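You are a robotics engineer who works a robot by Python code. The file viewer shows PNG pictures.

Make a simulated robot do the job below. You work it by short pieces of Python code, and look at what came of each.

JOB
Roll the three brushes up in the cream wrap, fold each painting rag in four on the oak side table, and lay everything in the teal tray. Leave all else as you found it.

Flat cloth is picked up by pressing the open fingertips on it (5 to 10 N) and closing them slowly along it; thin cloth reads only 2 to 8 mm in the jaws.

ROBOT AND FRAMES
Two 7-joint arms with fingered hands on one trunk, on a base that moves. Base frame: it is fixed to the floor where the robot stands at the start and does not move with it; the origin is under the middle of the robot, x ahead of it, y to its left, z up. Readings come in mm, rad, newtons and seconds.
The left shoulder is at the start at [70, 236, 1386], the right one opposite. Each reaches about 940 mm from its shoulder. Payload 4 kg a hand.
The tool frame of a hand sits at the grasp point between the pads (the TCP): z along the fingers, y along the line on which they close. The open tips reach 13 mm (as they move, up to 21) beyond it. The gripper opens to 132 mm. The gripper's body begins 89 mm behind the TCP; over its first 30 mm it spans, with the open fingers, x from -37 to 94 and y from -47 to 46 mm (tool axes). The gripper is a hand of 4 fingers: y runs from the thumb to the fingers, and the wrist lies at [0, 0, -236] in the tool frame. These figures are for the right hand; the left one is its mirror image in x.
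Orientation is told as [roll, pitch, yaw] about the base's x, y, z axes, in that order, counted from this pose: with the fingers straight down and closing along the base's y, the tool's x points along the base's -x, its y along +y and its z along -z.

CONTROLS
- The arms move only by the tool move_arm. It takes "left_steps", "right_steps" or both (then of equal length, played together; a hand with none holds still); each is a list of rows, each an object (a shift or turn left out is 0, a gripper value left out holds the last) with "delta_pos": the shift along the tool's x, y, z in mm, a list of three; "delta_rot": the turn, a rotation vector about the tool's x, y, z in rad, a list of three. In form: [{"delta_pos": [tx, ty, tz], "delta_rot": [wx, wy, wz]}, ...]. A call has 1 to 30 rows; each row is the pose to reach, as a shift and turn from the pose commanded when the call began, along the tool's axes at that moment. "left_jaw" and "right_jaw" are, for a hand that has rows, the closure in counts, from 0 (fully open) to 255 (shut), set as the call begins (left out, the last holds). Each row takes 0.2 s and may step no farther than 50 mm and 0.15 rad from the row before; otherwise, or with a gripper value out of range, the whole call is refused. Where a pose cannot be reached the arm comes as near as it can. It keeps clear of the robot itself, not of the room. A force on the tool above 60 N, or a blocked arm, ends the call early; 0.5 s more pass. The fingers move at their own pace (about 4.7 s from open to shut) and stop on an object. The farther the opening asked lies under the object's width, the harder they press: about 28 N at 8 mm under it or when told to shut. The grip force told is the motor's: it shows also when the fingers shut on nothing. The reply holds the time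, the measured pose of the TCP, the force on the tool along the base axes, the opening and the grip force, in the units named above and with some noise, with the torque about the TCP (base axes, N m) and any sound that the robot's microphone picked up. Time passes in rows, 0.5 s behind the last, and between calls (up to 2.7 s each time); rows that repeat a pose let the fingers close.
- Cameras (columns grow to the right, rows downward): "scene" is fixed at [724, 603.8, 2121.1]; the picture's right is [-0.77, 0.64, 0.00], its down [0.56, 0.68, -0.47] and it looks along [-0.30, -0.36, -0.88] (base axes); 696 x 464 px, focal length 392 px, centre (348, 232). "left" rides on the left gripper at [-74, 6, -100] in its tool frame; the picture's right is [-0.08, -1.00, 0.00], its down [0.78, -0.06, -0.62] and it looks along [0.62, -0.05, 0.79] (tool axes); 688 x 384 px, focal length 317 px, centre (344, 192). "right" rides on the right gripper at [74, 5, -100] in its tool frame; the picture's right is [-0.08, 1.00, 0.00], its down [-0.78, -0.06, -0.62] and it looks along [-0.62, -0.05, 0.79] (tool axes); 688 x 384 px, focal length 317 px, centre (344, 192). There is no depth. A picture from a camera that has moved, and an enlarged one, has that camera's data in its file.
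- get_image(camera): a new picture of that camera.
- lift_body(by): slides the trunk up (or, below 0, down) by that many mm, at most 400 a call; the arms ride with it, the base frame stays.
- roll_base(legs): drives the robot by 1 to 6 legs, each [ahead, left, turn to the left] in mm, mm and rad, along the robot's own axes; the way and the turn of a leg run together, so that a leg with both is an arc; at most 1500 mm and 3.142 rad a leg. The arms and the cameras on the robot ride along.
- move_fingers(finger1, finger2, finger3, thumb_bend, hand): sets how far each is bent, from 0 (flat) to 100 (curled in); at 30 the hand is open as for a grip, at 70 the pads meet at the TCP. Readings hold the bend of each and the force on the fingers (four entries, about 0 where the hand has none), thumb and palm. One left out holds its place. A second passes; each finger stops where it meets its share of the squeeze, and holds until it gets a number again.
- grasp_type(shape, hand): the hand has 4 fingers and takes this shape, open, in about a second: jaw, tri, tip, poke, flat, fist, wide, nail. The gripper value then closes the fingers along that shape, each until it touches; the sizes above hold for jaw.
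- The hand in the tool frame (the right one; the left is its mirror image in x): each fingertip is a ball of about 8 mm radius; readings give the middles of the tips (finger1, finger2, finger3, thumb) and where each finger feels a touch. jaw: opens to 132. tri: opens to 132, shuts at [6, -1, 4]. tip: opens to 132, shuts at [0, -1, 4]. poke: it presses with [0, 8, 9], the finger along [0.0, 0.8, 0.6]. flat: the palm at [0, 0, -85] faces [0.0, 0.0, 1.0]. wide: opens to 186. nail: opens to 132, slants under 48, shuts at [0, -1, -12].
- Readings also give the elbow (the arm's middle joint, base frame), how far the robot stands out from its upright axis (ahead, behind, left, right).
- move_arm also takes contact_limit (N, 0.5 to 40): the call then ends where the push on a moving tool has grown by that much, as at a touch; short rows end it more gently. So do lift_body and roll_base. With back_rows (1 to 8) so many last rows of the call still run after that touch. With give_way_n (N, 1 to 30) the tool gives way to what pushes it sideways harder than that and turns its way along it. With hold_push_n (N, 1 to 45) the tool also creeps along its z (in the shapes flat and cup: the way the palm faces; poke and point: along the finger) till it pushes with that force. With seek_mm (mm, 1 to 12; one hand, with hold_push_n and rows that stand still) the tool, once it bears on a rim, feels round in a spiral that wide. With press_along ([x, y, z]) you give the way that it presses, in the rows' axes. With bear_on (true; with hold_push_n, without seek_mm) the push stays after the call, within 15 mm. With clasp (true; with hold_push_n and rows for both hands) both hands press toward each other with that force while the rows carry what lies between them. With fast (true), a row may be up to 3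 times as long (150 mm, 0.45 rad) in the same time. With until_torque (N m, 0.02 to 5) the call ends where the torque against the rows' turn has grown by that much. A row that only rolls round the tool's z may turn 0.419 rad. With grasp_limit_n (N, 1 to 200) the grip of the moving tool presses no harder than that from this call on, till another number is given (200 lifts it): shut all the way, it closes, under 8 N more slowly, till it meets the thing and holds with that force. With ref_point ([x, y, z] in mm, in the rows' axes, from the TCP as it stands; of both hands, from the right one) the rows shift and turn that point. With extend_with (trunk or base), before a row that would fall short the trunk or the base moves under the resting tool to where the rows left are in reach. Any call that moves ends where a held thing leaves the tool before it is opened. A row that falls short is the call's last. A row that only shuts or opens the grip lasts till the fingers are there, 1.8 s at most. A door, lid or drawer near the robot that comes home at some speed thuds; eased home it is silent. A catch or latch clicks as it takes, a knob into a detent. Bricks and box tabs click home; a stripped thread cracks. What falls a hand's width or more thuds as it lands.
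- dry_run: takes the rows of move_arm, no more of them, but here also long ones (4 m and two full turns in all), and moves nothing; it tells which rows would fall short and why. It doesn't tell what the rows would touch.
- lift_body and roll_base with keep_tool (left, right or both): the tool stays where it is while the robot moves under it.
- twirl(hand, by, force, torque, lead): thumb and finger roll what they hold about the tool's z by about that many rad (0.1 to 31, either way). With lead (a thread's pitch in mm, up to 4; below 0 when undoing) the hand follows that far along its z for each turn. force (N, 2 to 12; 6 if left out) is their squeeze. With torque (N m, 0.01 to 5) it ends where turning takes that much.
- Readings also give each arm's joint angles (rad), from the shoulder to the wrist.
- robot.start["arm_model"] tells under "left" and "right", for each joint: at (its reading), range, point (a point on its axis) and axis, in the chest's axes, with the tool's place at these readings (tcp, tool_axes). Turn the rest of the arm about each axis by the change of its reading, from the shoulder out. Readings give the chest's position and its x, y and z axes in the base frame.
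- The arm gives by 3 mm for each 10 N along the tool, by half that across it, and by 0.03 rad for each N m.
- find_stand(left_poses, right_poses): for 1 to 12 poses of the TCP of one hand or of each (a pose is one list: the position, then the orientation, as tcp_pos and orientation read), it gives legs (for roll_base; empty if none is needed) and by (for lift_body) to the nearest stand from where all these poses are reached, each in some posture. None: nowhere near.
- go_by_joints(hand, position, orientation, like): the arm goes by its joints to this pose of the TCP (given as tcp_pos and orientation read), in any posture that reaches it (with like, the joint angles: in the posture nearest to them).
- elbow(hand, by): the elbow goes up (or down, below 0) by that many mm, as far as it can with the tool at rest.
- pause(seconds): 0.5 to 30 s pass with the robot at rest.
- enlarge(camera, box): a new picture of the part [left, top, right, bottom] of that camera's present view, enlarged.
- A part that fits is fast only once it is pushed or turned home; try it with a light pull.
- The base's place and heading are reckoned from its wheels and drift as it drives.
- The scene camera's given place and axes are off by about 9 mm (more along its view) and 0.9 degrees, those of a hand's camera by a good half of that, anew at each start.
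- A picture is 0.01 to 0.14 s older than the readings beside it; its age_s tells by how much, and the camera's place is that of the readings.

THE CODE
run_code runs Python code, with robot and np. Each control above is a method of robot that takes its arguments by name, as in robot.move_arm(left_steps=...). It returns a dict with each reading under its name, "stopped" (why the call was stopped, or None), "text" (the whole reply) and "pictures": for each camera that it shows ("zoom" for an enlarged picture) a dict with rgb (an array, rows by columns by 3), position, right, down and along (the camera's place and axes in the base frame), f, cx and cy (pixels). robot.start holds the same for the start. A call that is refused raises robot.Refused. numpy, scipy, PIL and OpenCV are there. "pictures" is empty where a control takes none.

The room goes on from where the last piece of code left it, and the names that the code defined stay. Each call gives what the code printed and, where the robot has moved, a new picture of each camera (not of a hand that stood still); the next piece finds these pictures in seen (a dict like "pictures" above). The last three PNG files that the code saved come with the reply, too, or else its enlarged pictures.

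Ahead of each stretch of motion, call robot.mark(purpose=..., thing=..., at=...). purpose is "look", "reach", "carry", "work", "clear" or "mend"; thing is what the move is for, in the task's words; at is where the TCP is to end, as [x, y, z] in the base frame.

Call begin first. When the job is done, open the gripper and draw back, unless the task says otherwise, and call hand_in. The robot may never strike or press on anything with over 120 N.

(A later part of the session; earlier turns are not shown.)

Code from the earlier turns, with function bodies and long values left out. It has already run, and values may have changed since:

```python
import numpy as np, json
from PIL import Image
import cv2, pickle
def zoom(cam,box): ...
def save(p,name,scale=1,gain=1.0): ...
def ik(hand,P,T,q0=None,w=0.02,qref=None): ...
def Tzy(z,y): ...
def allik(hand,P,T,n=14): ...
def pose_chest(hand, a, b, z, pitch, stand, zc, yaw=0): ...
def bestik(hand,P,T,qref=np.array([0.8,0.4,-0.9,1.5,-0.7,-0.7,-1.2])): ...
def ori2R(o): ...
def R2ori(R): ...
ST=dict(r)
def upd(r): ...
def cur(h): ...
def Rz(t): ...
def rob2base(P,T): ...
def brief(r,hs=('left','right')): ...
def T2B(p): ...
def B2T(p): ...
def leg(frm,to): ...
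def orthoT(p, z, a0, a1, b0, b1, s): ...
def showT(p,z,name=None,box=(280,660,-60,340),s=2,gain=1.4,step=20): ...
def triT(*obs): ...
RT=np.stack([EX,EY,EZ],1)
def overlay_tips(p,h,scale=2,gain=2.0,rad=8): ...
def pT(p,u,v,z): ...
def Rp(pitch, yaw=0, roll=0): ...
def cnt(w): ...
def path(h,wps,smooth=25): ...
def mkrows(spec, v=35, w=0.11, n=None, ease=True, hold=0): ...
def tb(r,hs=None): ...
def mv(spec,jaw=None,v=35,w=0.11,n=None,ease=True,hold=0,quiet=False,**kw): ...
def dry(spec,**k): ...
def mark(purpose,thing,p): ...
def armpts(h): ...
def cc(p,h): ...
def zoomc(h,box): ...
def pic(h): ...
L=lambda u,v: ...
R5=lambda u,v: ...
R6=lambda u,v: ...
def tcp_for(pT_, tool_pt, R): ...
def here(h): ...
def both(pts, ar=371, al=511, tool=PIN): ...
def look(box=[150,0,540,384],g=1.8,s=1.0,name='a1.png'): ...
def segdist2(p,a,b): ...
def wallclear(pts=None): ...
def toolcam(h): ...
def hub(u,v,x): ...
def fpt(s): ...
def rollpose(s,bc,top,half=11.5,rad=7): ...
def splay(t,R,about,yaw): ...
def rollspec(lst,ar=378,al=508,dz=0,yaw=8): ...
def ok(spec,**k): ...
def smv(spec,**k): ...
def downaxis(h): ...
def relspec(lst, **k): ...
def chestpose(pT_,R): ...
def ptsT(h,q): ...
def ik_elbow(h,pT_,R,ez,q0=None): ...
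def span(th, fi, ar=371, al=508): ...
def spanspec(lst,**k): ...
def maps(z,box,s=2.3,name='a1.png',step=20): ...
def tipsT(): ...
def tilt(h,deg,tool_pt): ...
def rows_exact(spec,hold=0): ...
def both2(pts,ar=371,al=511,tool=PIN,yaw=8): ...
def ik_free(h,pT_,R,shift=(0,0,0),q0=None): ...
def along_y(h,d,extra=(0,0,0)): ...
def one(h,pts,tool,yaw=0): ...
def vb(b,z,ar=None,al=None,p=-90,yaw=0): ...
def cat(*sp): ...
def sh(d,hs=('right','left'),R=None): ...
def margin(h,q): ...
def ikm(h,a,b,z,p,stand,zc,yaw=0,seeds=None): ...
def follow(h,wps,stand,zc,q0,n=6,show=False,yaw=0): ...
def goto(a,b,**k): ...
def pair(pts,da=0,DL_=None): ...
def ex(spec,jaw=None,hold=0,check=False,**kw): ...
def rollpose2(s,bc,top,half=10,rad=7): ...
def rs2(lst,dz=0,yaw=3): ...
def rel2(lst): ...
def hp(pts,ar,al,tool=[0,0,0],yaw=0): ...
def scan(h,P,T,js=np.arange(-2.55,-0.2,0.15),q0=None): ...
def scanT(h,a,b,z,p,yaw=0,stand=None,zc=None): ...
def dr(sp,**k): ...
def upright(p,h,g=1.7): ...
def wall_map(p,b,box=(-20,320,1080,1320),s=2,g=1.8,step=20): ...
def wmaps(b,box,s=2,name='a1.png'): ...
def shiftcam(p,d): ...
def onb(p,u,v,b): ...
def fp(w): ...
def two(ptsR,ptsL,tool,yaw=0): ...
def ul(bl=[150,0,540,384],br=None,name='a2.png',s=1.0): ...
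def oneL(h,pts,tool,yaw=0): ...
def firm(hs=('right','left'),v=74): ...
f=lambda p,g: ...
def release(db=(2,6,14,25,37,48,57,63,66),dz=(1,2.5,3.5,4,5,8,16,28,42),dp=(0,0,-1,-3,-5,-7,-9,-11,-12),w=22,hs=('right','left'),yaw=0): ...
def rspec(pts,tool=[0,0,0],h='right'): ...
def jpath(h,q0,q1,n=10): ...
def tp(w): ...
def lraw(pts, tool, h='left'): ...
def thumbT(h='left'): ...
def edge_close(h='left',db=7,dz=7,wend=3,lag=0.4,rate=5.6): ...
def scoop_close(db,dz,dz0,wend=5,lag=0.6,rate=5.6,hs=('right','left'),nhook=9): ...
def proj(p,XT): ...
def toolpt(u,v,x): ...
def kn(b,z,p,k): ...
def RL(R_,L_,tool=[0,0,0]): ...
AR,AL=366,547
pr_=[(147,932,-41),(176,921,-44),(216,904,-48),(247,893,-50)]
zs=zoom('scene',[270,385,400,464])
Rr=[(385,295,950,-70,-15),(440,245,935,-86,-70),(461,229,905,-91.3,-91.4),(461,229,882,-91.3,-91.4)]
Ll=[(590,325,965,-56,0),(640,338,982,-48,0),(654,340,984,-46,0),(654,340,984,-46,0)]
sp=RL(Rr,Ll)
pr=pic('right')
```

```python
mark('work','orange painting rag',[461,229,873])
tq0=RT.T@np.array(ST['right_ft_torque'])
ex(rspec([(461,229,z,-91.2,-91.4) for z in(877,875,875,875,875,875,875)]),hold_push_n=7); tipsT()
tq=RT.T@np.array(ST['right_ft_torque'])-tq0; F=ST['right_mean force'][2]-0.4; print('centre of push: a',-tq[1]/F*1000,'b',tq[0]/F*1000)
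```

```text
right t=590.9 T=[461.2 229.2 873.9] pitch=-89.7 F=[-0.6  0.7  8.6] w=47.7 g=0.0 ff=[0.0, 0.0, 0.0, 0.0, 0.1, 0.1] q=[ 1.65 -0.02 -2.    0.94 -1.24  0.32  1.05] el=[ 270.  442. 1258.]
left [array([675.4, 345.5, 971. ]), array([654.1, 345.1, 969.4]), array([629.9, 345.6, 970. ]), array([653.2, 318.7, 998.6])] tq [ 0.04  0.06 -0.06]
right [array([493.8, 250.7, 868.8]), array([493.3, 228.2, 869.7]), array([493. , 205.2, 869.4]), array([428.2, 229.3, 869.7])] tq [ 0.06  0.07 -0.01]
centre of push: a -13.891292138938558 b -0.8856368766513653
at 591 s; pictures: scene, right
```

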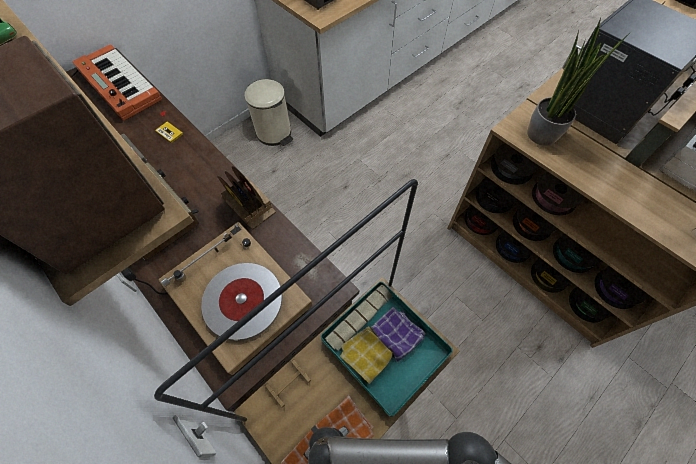

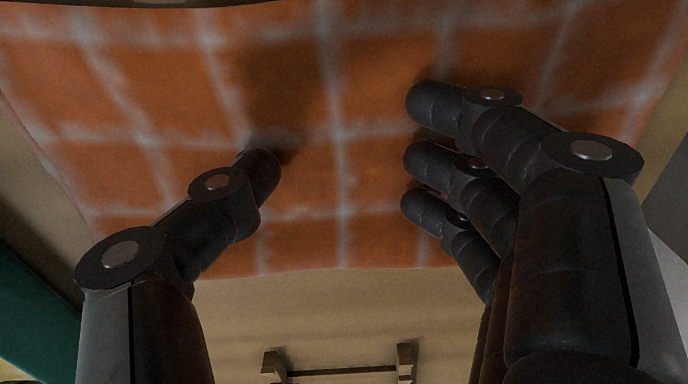

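```python
P=B2T(cur('right')[0])
ex({'right':[(P,Rp(-91.0,-91.4))]*12},jaw={'right':6},hold_push_n=7,grasp_limit_n=7.5); tipsT()
z=zoomc('right',[130,0,560,330]); save(z,'a2.png',1.6,1.7)
z=zoomc('left',[270,120,410,330]); Image.fromarray(cv2.resize(upright(z,'left',2.0),None,fx=1.4,fy=1.4,interpolation=cv2.INTER_CUBIC)).save('a1.png')
```

```text
right t=593.5 T=[462.5 229.2 872.2] pitch=-90.3 F=[1.2 0.1 7.6] w=10.0 g=7.5 ff=[0.0, 0.0, 0.0, 0.0, 0.0, 0.0] q=[ 1.65 -0.02 -2.    0.93 -1.24  0.33  1.04] el=[ 270.  442. 1257.]
left [array([675.4, 345.5, 971. ]), array([654.1, 345.1, 969.4]), array([629.9, 345.6, 970. ]), array([653.2, 318.7, 998.6])] tq [ 0.02  0.04 -0.05]
right [array([471.3, 251.9, 868.1]), array([473.5, 228.9, 868.5]), array([472. , 206.5, 868.4]), array([453.2, 229.8, 871. ])] tq [ 0.1  -0.19 -0.02]
at 594 s; pictures: scene, right, a2.png, a1.png
```

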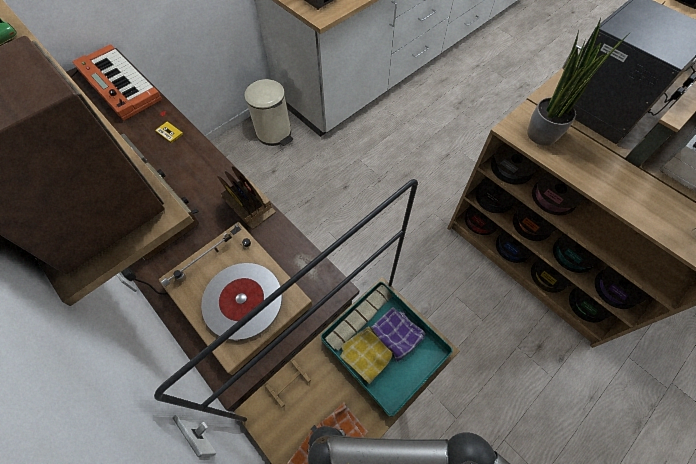

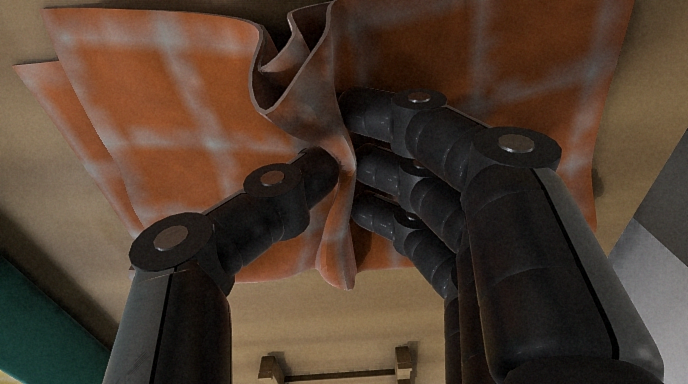

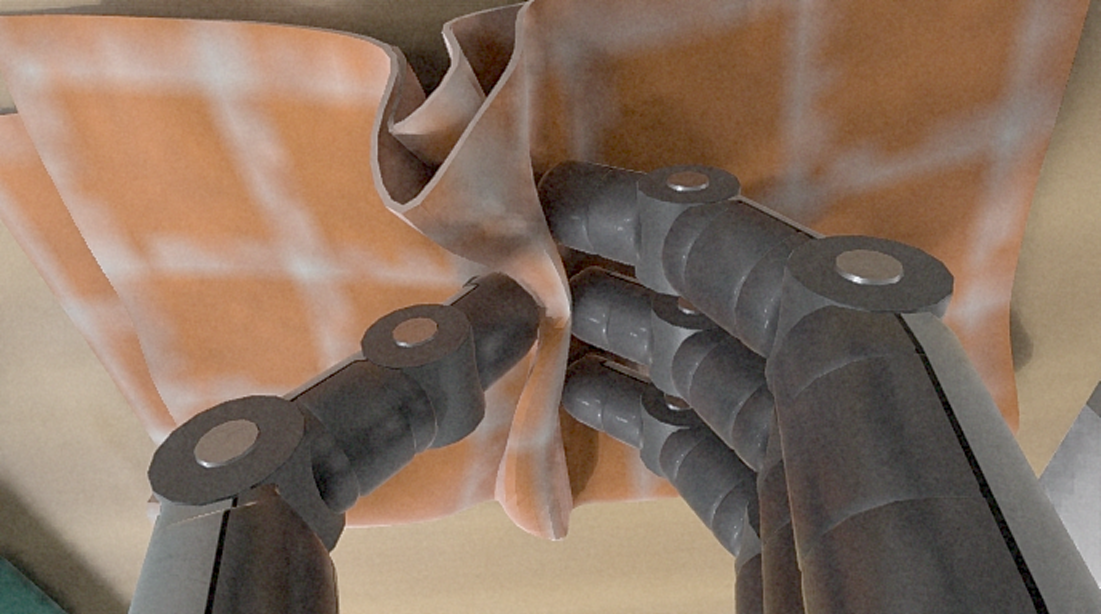

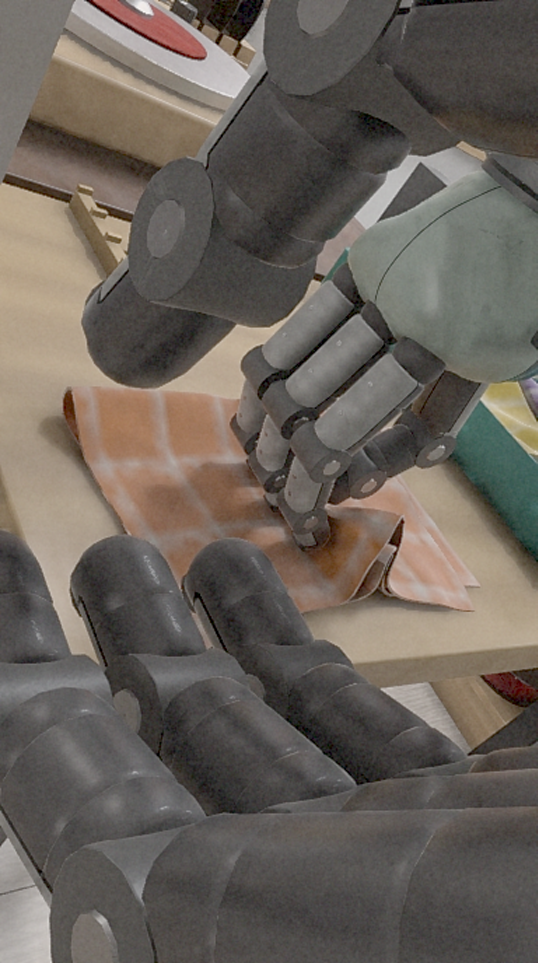

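```python
mark('work','orange painting rag',[455,287,889])
firm(('right',))
mv({'right':[(np.array([461,229,985.]),Rp(-90,-91.4))]},v=12)
z=zoomc('left',[270,170,490,380]); im=upright(z,'left',2.0); Image.fromarray(cv2.resize(im,None,fx=1.5,fy=1.5,interpolation=cv2.INTER_CUBIC)).save('a1.png')
sp=rspec([(457,195,1000,-84,-55),(455,135,1000,-72,0)])
smv(sp,v=25,w=0.12)
z=zoomc('left',[270,160,460,350]); im=upright(z,'left',2.0); Image.fromarray(cv2.resize(im,None,fx=1.5,fy=1.5,interpolation=cv2.INTER_CUBIC)).save('a2.png')
zs=zoom('scene',[270,380,360,450]); save(zs,'a3.png',1.3,1.3)
```

```text
right t=594.5 T=[461.7 228.7 872.5] pitch=-90.1 F=[-1.1  0.1  7.8] w=12.9 g=0.2 ff=[0.0, 0.1, 0.0, 0.1, 0.1, 0.0] q=[ 1.65 -0.02 -2.    0.93 -1.24  0.33  1.04] el=[ 270.  442. 1257.]
[[70.0, 68.0, 69.0, 69.0]]
right t=597.0 T=[460.2 229.4 982.3] pitch=-89.9 F=[-0.7 -0.2  0.1] w=11.8 g=0.1 ff=[0.0, 0.0, 0.0, 0.1, 0.1, 0.1] q=[ 1.91 -0.04 -2.12  1.04 -1.25  0.56  1.13] el=[ 274.  457. 1344.]
right t=601.4 T=[454.5 135.3 999.4] pitch=-72.3 F=[-0.4 -0.1  0.2] w=11.8 g=0.0 ff=[0.0, 0.0, 0.0, 0.1, 0.1, 0.0] q=[ 1.94 -0.05 -2.22  1.   -1.03  0.38 -0.4 ] el=[ 275.  460. 1351.]
at 602 s; pictures: scene, right, a1.png, a2.png, a3.png
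```

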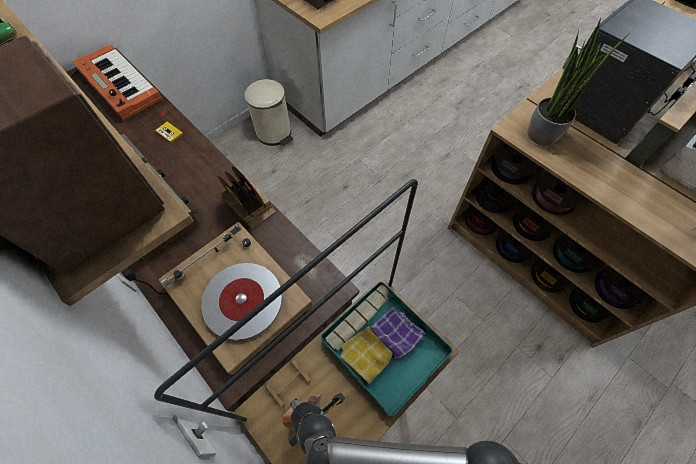

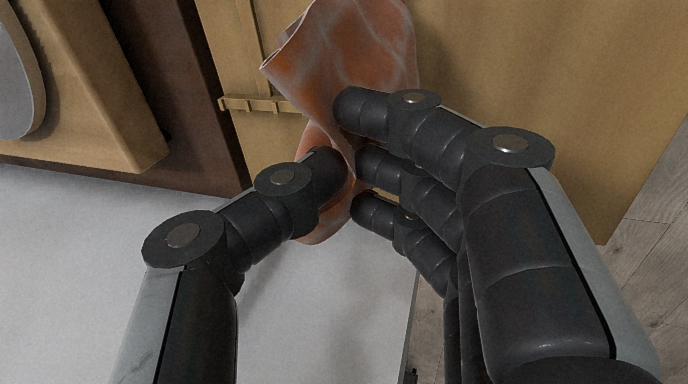

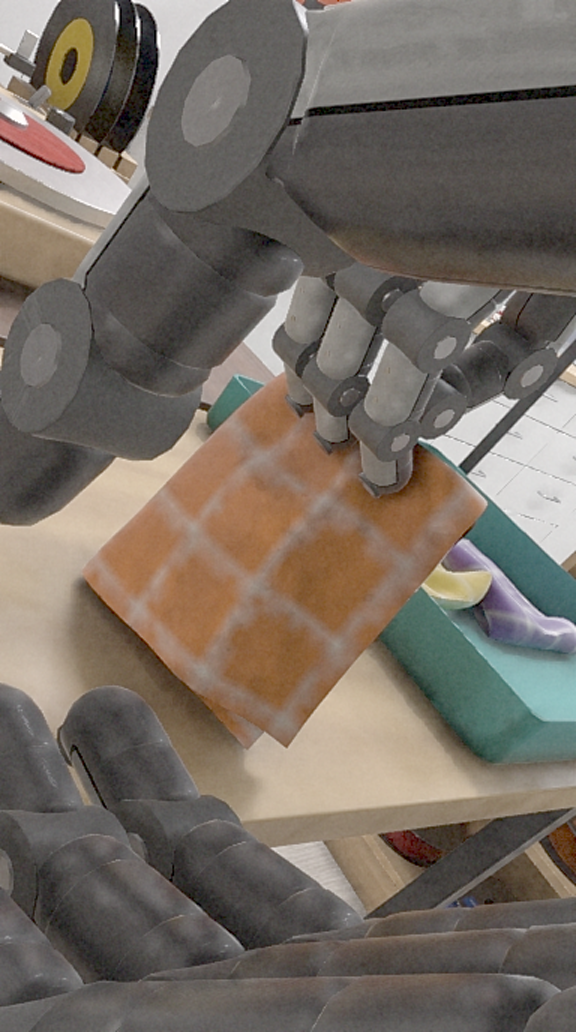

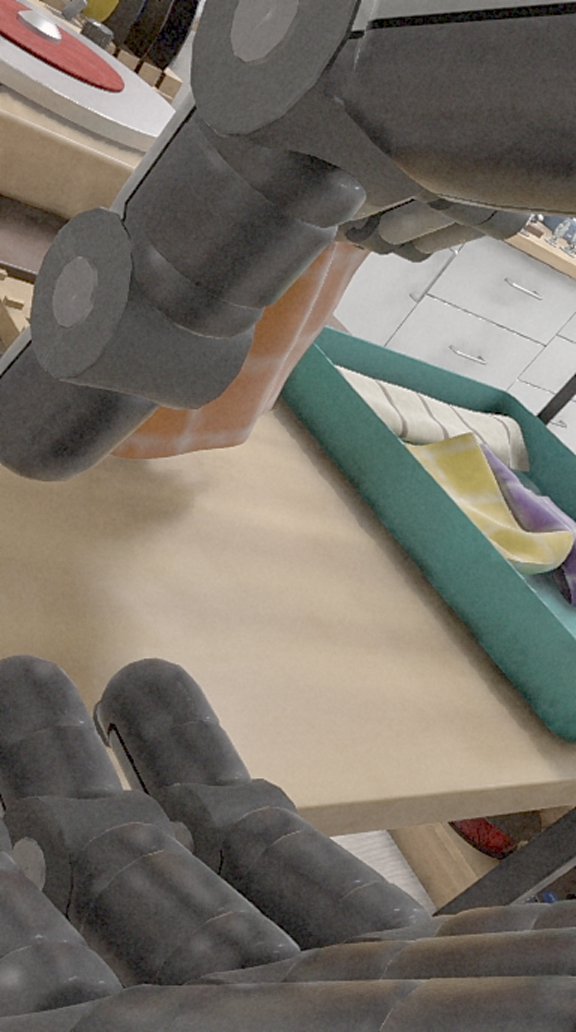

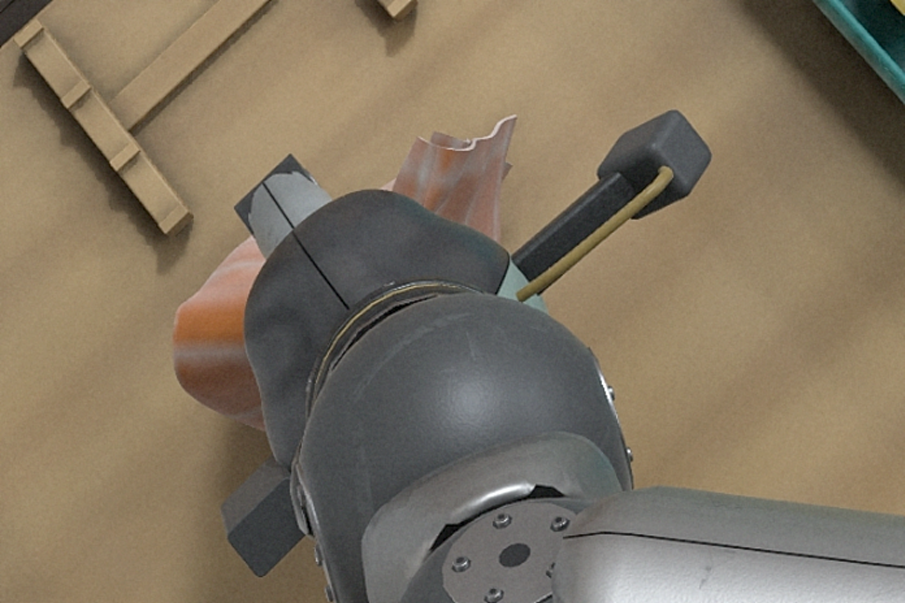

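```python
sp=rspec([(455,136,988,-66,0),(455,166,968,-62,0),(455,198,947,-58,0),(455,260,894,-52,0),(455,280,889,-50,0)])
smv(sp,v=16,w=0.1)
z=zoom('scene',[285,400,385,464]); showT(z,832,'a3.png',box=(360,580,130,330),s=4)
z=zoomc('left',[270,160,400,300]); im=upright(z,'left',2.0); Image.fromarray(cv2.resize(im,None,fx=1.5,fy=1.5,interpolation=cv2.INTER_CUBIC)).save('a1.png')
```

```text
right t=605.9 T=[455.7 279.7 888.6] pitch=-50.0 F=[-0.3  0.   0. ] w=11.8 g=0.0 ff=[0.0, 0.0, 0.0, 0.1, 0.0, 0.0] q=[ 1.86  0.04 -2.23  1.86 -1.04 -0.58  0.25] el=[ 245.  449. 1324.]
at 606 s; pictures: scene, right, a3.png, a1.png
```

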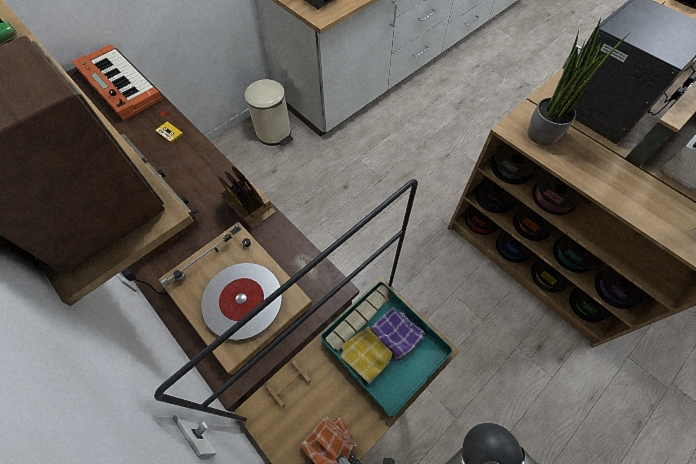

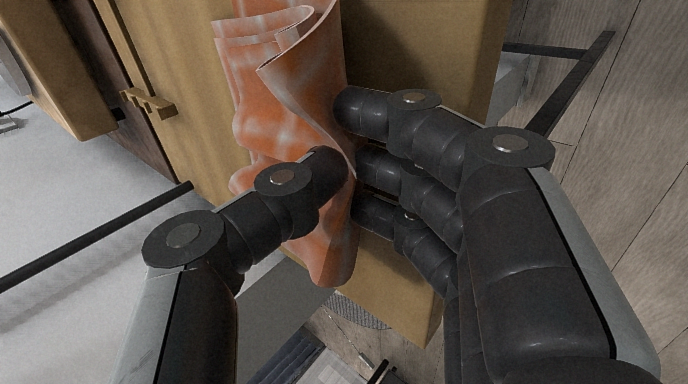

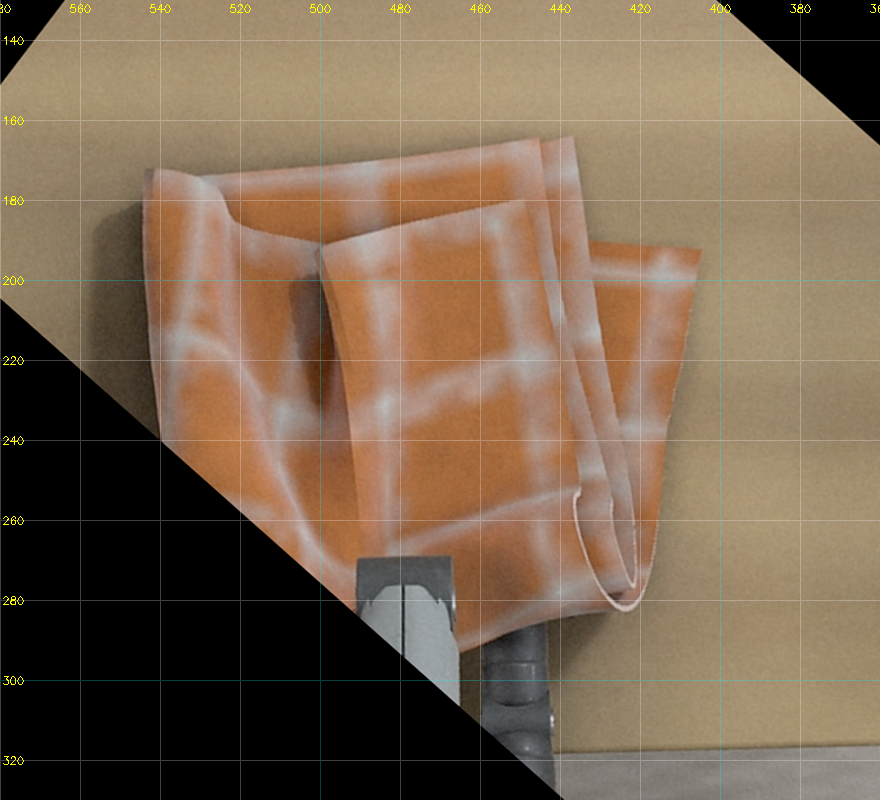

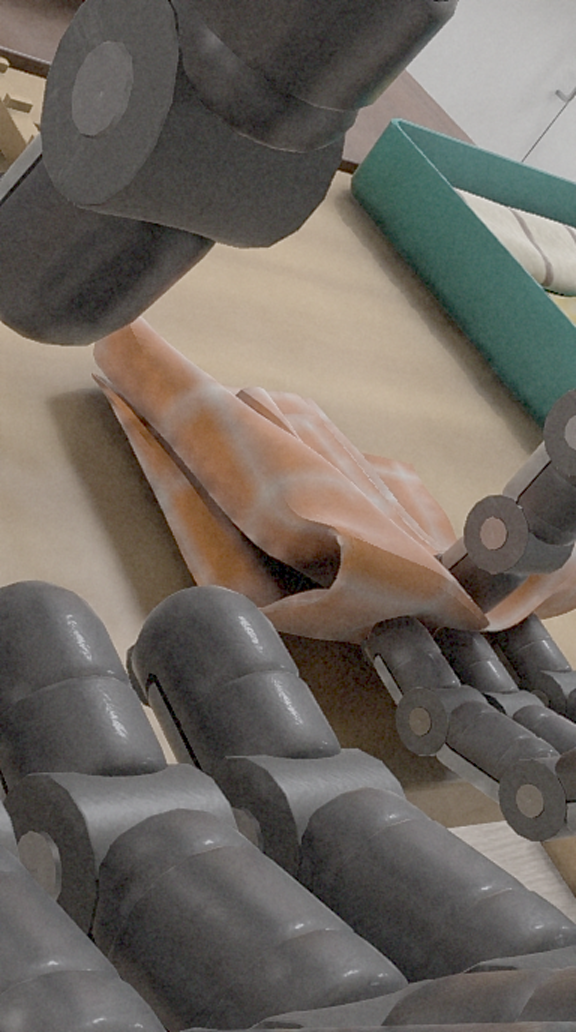

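```python
mark('clear','orange painting rag',[456,332,922])
release(db=(2,6,14,24,34,43,49,52),dz=(1,2.5,3,3,4,9,20,33),dp=(0,0,-1,-2,-3,-4,-5,-5),w=24,hs=('right',))
z=zoom('scene',[285,400,385,464]); showT(z,832,'a3.png',box=(360,580,130,330),s=4)
z2=zoomc('right',[100,0,400,280]); im=upright(z2,'right',1.7); Image.fromarray(cv2.resize(im,None,fx=1.5,fy=1.5,interpolation=cv2.INTER_CUBIC)).save('a2.png')
z=zoomc('left',[270,160,400,300]); im=upright(z,'left',2.0); a=cv2.resize(im,None,fx=1.5,fy=1.5,interpolation=cv2.INTER_CUBIC); Image.fromarray(a).save('a1.png')
```

```text
right t=608.1 T=[454.5 331.6 921.5] pitch=-55.0 F=[-0.9  0.2  0.2] w=24.4 g=0.0 ff=[0.0, 0.0, 0.0, 0.0, 0.1, 0.0] q=[ 1.95  0.06 -2.14  2.02 -1.15 -0.46  0.38] el=[ 238.  459. 1355.]
at 608 s; pictures: scene, right, a3.png, a2.png, a1.png
```

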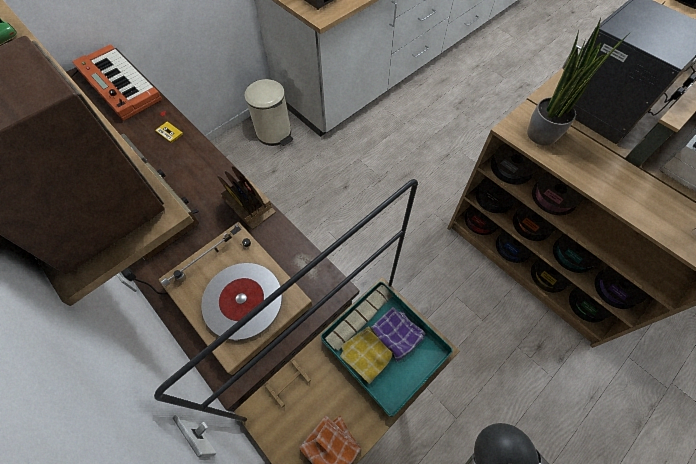

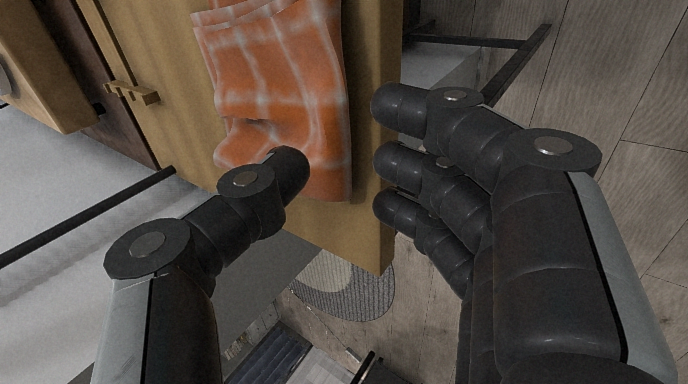

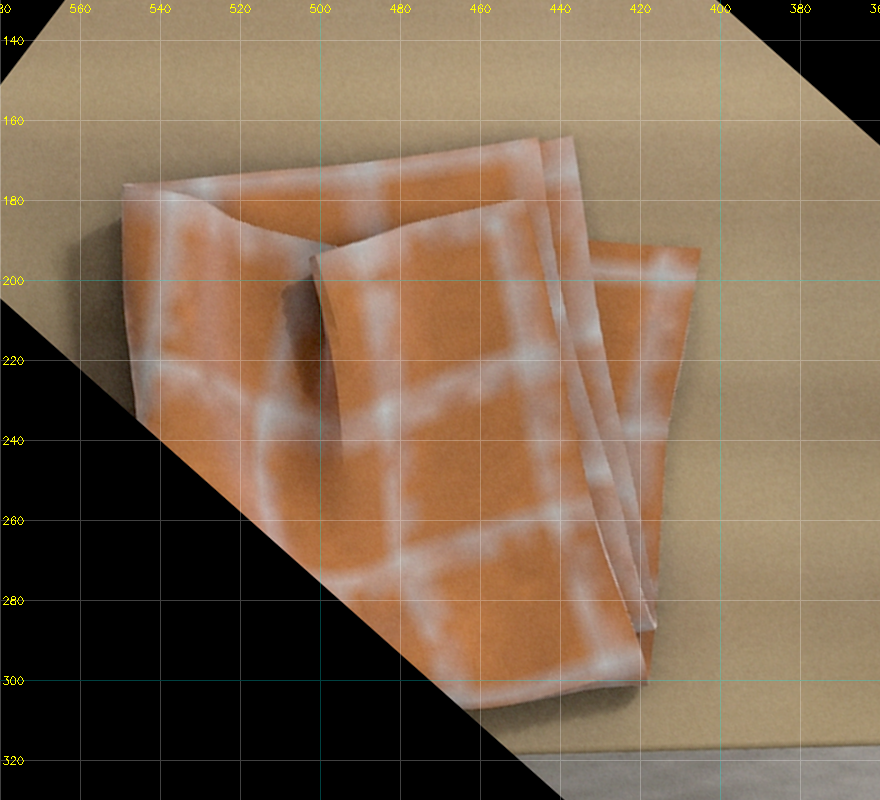

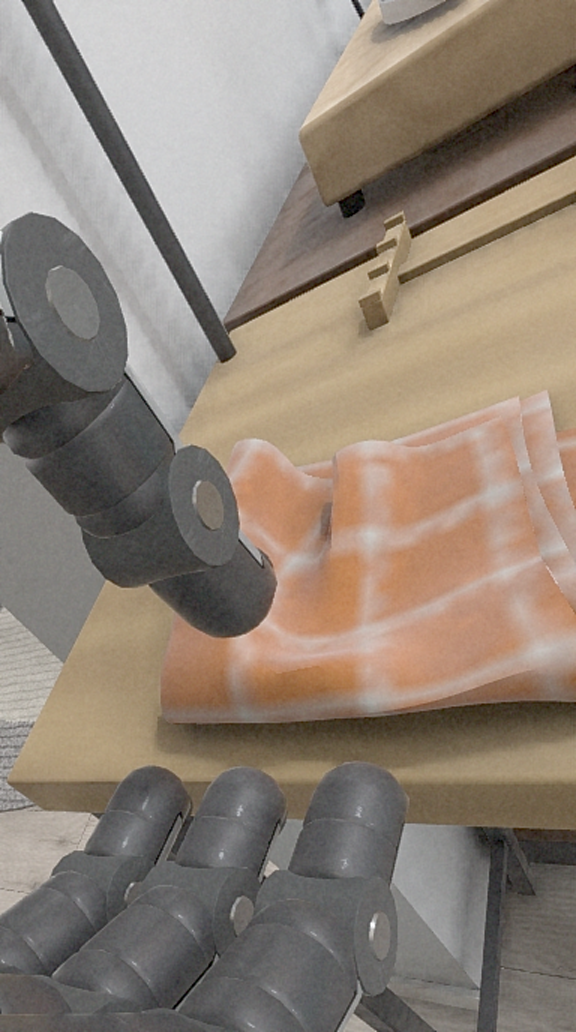

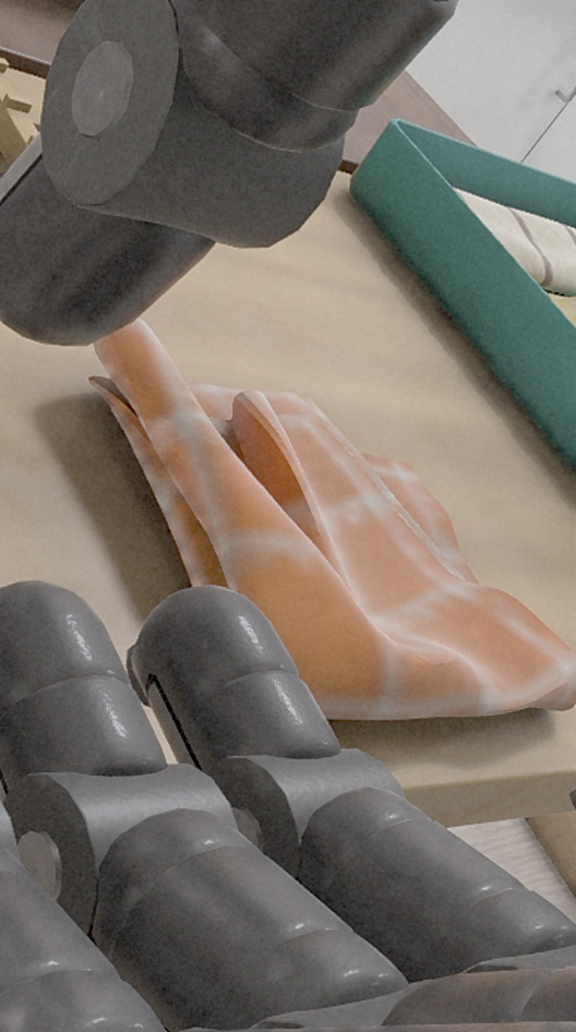

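```python
sp=rspec([(445,290,945,-66,10),(415,200,920,-88,45),(409.5,185,890,-91.5,53)])
print(dr(cat(sp,rspec([(409.5,185,868,-91.5,53),(399,193,868,-91.5,53)])),v=24,w=0.11))
```

```text
every row is in reach
at 608 s; pictures: scene
```

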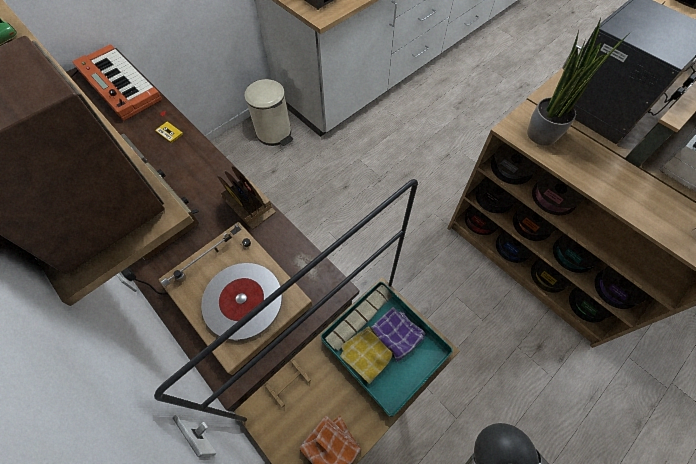

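```python
mark('mend','orange painting rag',[409.5,185,873])
upd(robot.grasp_type(shape='tip',hand='right'))
smv(sp,n=18,jaw={'right':27})
pr=pic('right'); showT(pr,864,'a1.png',box=(350,520,130,290),s=5.5,gain=1.6); tipsT(); print(ST['right_fingertips'])
```

```text
right t=613.0 T=[410.1 183.7 889.7] pitch=-90.9 F=[-0.  -0.5  0.2] w=28.1 g=0.0 ff=[0.0, 0.0, 0.0, 0.0, 0.0, 0.0] q=[ 1.72 -0.1  -2.31  0.74 -1.14  0.64 -1.54] el=[ 292.  446. 1272.]
left [array([675.4, 345.2, 970.9]), array([654.1, 344.8, 969.3]), array([629.9, 345.3, 969.9]), array([653.1, 318.4, 998.5])] tq [-0.01  0.02 -0.02]
right [array([314.5, 227.1, 904.1]), array([392.8, 196.6, 885. ]), array([343.1, 262.3, 904. ]), array([428.9, 170.4, 886.1])] tq [ 0.06 -0.01  0.  ]
[[22.9, 102.7, -12.0], [0.1, 21.4, 5.2], [-22.4, 101.1, -11.8], [-0.7, -23.1, 3.0]]
at 613 s; pictures: scene, right, a1.png
```

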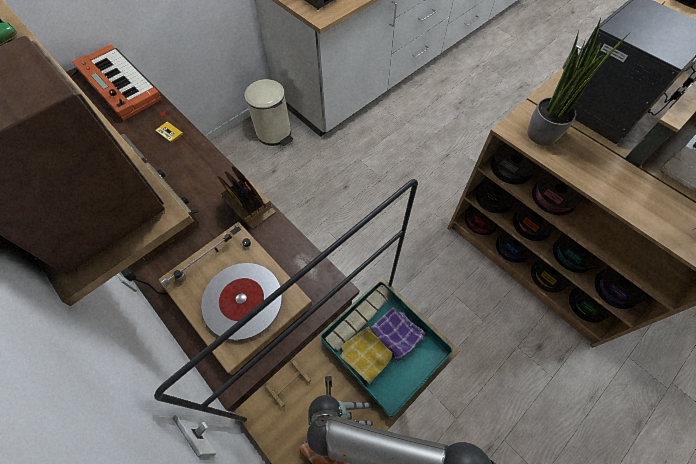

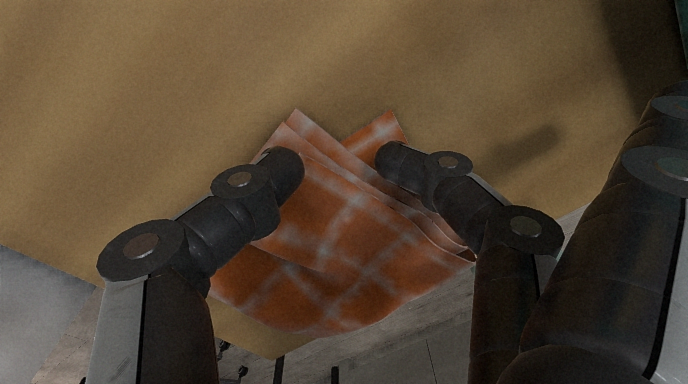

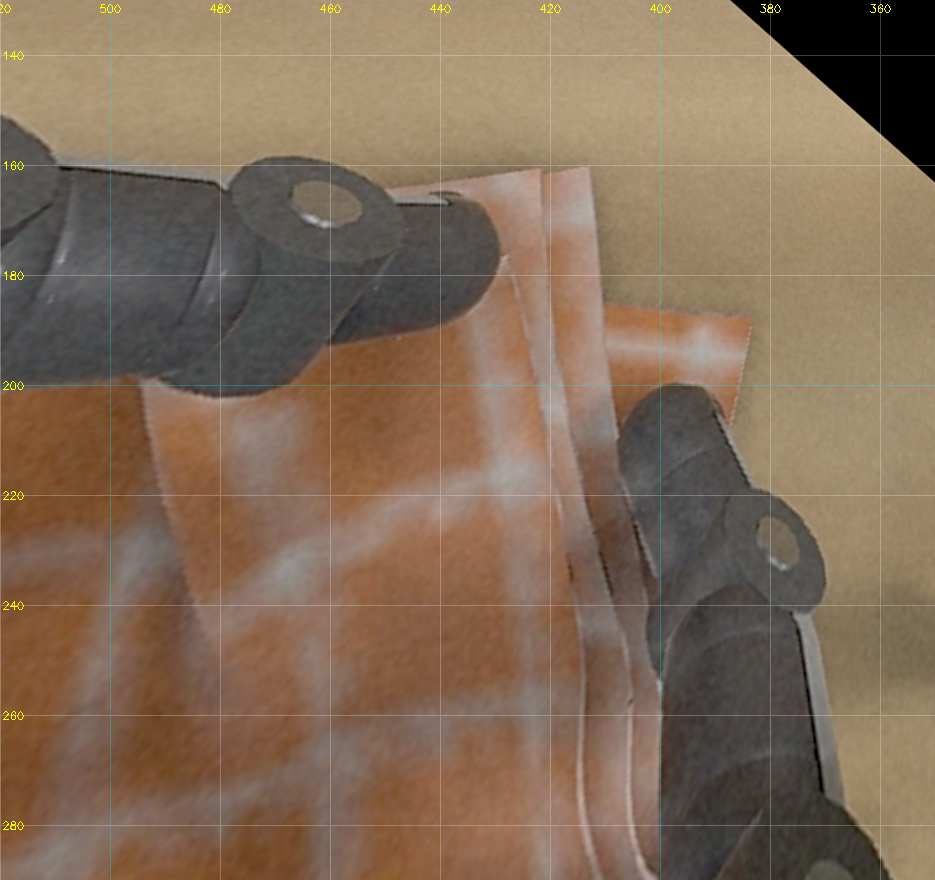

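```python
tq0=RT.T@np.array(ST['right_ft_torque'])
ex(rspec([(409.5,184,z,-91.7,53) for z in(883,877,875,875,875,875,875,875)]),hold_push_n=7); tipsT()
tq=RT.T@np.array(ST['right_ft_torque'])-tq0; F=ST['right_mean force'][2]-0.3; c=np.array([-tq[1],tq[0]])/F*1000; print('centre of push',c,'toward finger',c@[-.8,.6])
```

```text
right t=614.9 T=[410.5 183.3 873. ] pitch=-90.2 F=[-0.1 -0.1  8. ] w=26.3 g=0.1 ff=[0.0, 0.1, 0.1, 0.1, 0.0, 0.1] q=[ 1.69 -0.1  -2.31  0.74 -1.11  0.61 -1.53] el=[ 292.  445. 1262.]
left [array([675.2, 345.5, 970.9]), array([653.9, 345.1, 969.3]), array([629.7, 345.6, 969.9]), array([653. , 318.7, 998.5])] tq [ 0.04  0.02 -0.02]
right [array([315.1, 227.1, 887.1]), array([393.3, 196.2, 868.2]), array([343.8, 262.2, 886.4]), array([428.3, 169.3, 869.1])] tq [-0.03 -0.22  0.  ]
centre of push [ 24.91 -10.53] toward finger -26.244472326730556
at 615 s; pictures: scene, right
```

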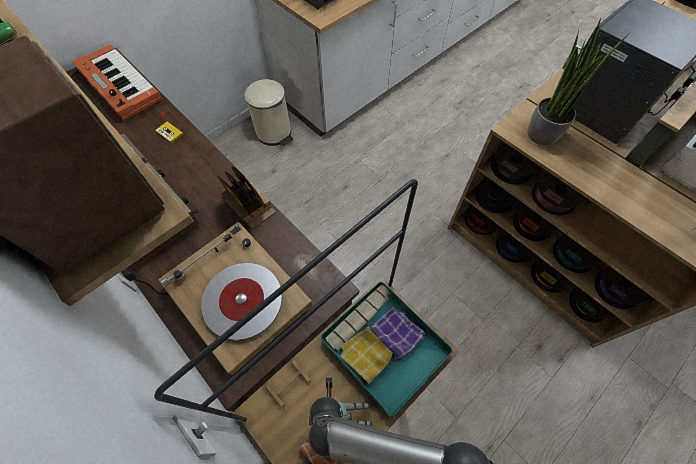

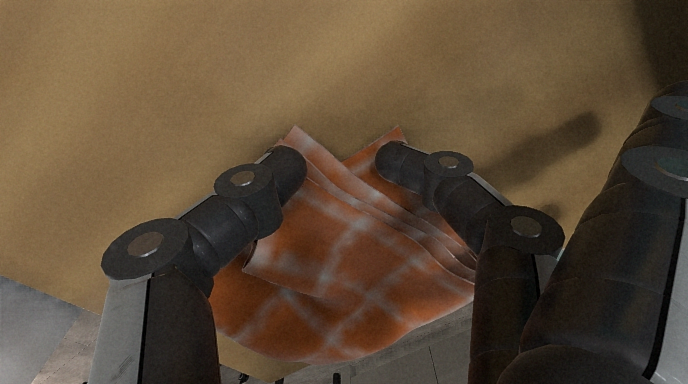

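```python
ex(rspec([(410,183.5,873,-90.2,53)]*4),hold_push_n=7); tipsT()
tq=RT.T@np.array(ST['right_ft_torque'])-tq0; F=ST['right_mean force'][2]-0.3; c=np.array([-tq[1],tq[0]])/F*1000; print('centre of push',c,'toward finger',c@[-.8,.6])
```

```text
right t=615.9 T=[409.6 183.7 872.9] pitch=-90.4 F=[-0.5  0.5  5.3] w=27.0 g=0.2 ff=[0.1, 0.0, 0.0, 0.0, 0.0, 0.0] q=[ 1.69 -0.08 -2.3   0.76 -1.1   0.61 -1.54] el=[ 284.  445. 1263.]
left [array([675.4, 345.4, 970.9]), array([654.1, 345. , 969.3]), array([629.9, 345.5, 969.9]), array([653.2, 318.6, 998.5])] tq [ 0.02  0.03 -0.03]
right [array([313.7, 226.9, 885.5]), array([392.4, 196.5, 867.8]), array([342.1, 262.2, 885.5]), array([428. , 169.4, 868.7])] tq [-0.04 -0.17  0.01]
centre of push [ 25.85 -15.79] toward finger -30.156087479311992
at 616 s; pictures: scene
```

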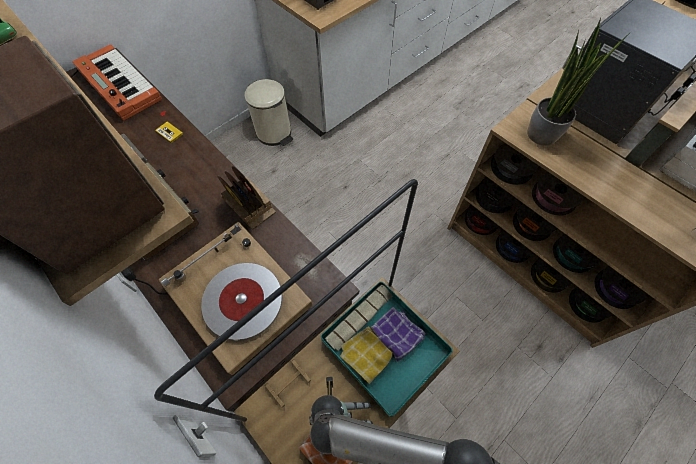

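```python
print((RT.T@cur('right')[1]).round(4),ST['right_fingertips'])
ex(rspec([(410,183.5,872.6,-88.5,53)]*4),hold_push_n=7); tipsT()
print((RT.T@cur('right')[1]).round(4),ST['right_fingertips'])
tq=RT.T@np.array(ST['right_ft_torque'])-tq0; F=ST['right_mean force'][2]-0.3; c=np.array([-tq[1],tq[0]])/F*1000; print('centre of push',c,'toward finger',c@[-.8,.6])
z=zoomc('right',[230,100,470,234]); save(z,'a2.png',1.6,1.9)
```

```text
[[-0.6  -0.8  -0.  ]
 [-0.8   0.6   0.01]
 [-0.    0.01 -1.  ]] [[22.9, 102.7, -12.0], [0.1, 21.4, 5.2], [-22.4, 101.1, -11.8], [0.4, -23.4, 4.0]]
right t=617.2 T=[410.  184.  871.2] pitch=-89.0 F=[ 1.  -0.8  4.5] w=20.7 g=1.7 ff=[0.0, 0.1, 0.0, 0.0, 0.0, 0.0] q=[ 1.7  -0.03 -2.25  0.84 -1.08  0.53 -1.51] el=[ 268.  442. 1268.]
left [array([675.4, 345.4, 970.9]), array([654.1, 345. , 969.3]), array([629.9, 345.5, 969.9]), array([653.2, 318.6, 998.5])] tq [ 0.05  0.05 -0.06]
right [array([323.2, 220.5, 871.9]), array([399.4, 191.7, 867.1]), array([349.6, 257.9, 872.9]), array([424.4, 173.1, 870. ])] tq [ 0.03 -0.11  0.  ]
[[-0.6  -0.8   0.02]
 [-0.8   0.6  -0.02]
 [ 0.   -0.03 -1.  ]] [[22.8, 91.3, -3.0], [0.2, 13.2, 3.8], [-23.0, 92.5, -4.2], [0.1, -18.0, 1.7]]
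centre of push [19.35 -6.57] toward finger -19.419221710425642
at 617 s; pictures: scene, right, a2.png
```

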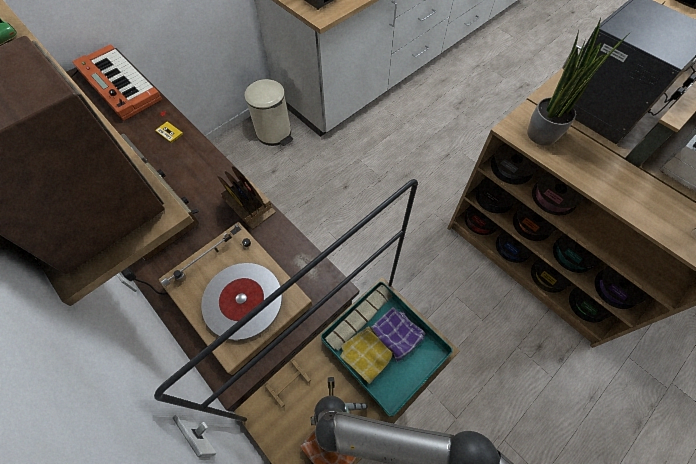

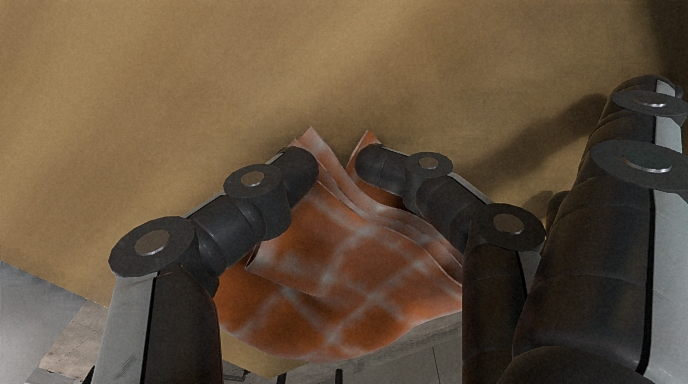

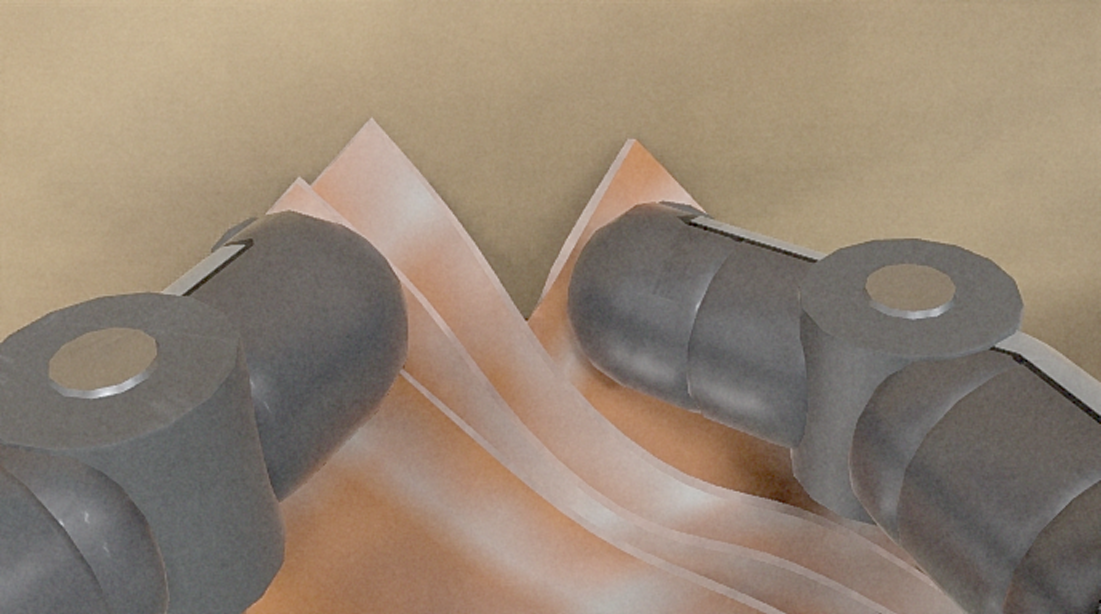

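```python
P=B2T(cur('right')[0])
pts=[(410-11*u,184+8*u,P[2],-89.8,53) for u in(.2,.45,.7,.9,1,1)]
ex(rspec(pts),jaw={'right':12},hold_push_n=6,grasp_limit_n=7.5); tipsT()
z=zoomc('right',[200,90,500,258]); save(z,'a2.png',1.6,1.9)
z=zoomc('left',[270,160,400,300]); im=upright(z,'left',2.0); a=cv2.resize(im,None,fx=1.5,fy=1.5,interpolation=cv2.INTER_CUBIC); Image.fromarray(a).save('a1.png')
```

```text
right t=619.1 T=[399.2 191.9 871.1] pitch=-89.9 F=[ 1.  -0.6  7.2] w=10.4 g=0.6 ff=[0.0, 0.0, 0.0, 0.1, 0.0, 0.0] q=[ 1.71 -0.   -2.24  0.88 -1.1   0.52 -1.5 ] el=[ 260.  442. 1271.]
left [array([675.5, 345.5, 970.9]), array([654.2, 345.1, 969.3]), array([630. , 345.6, 969.9]), array([653.3, 318.7, 998.5])] tq [ 0.06  0.07 -0.08]
right [array([312.7, 229. , 873.9]), array([392.2, 197.1, 866.8]), array([341.9, 264.4, 874.8]), array([408.4, 185. , 869.6])] tq [-0.01 -0.13  0.  ]
at 619 s; pictures: scene, right, a2.png, a1.png
```

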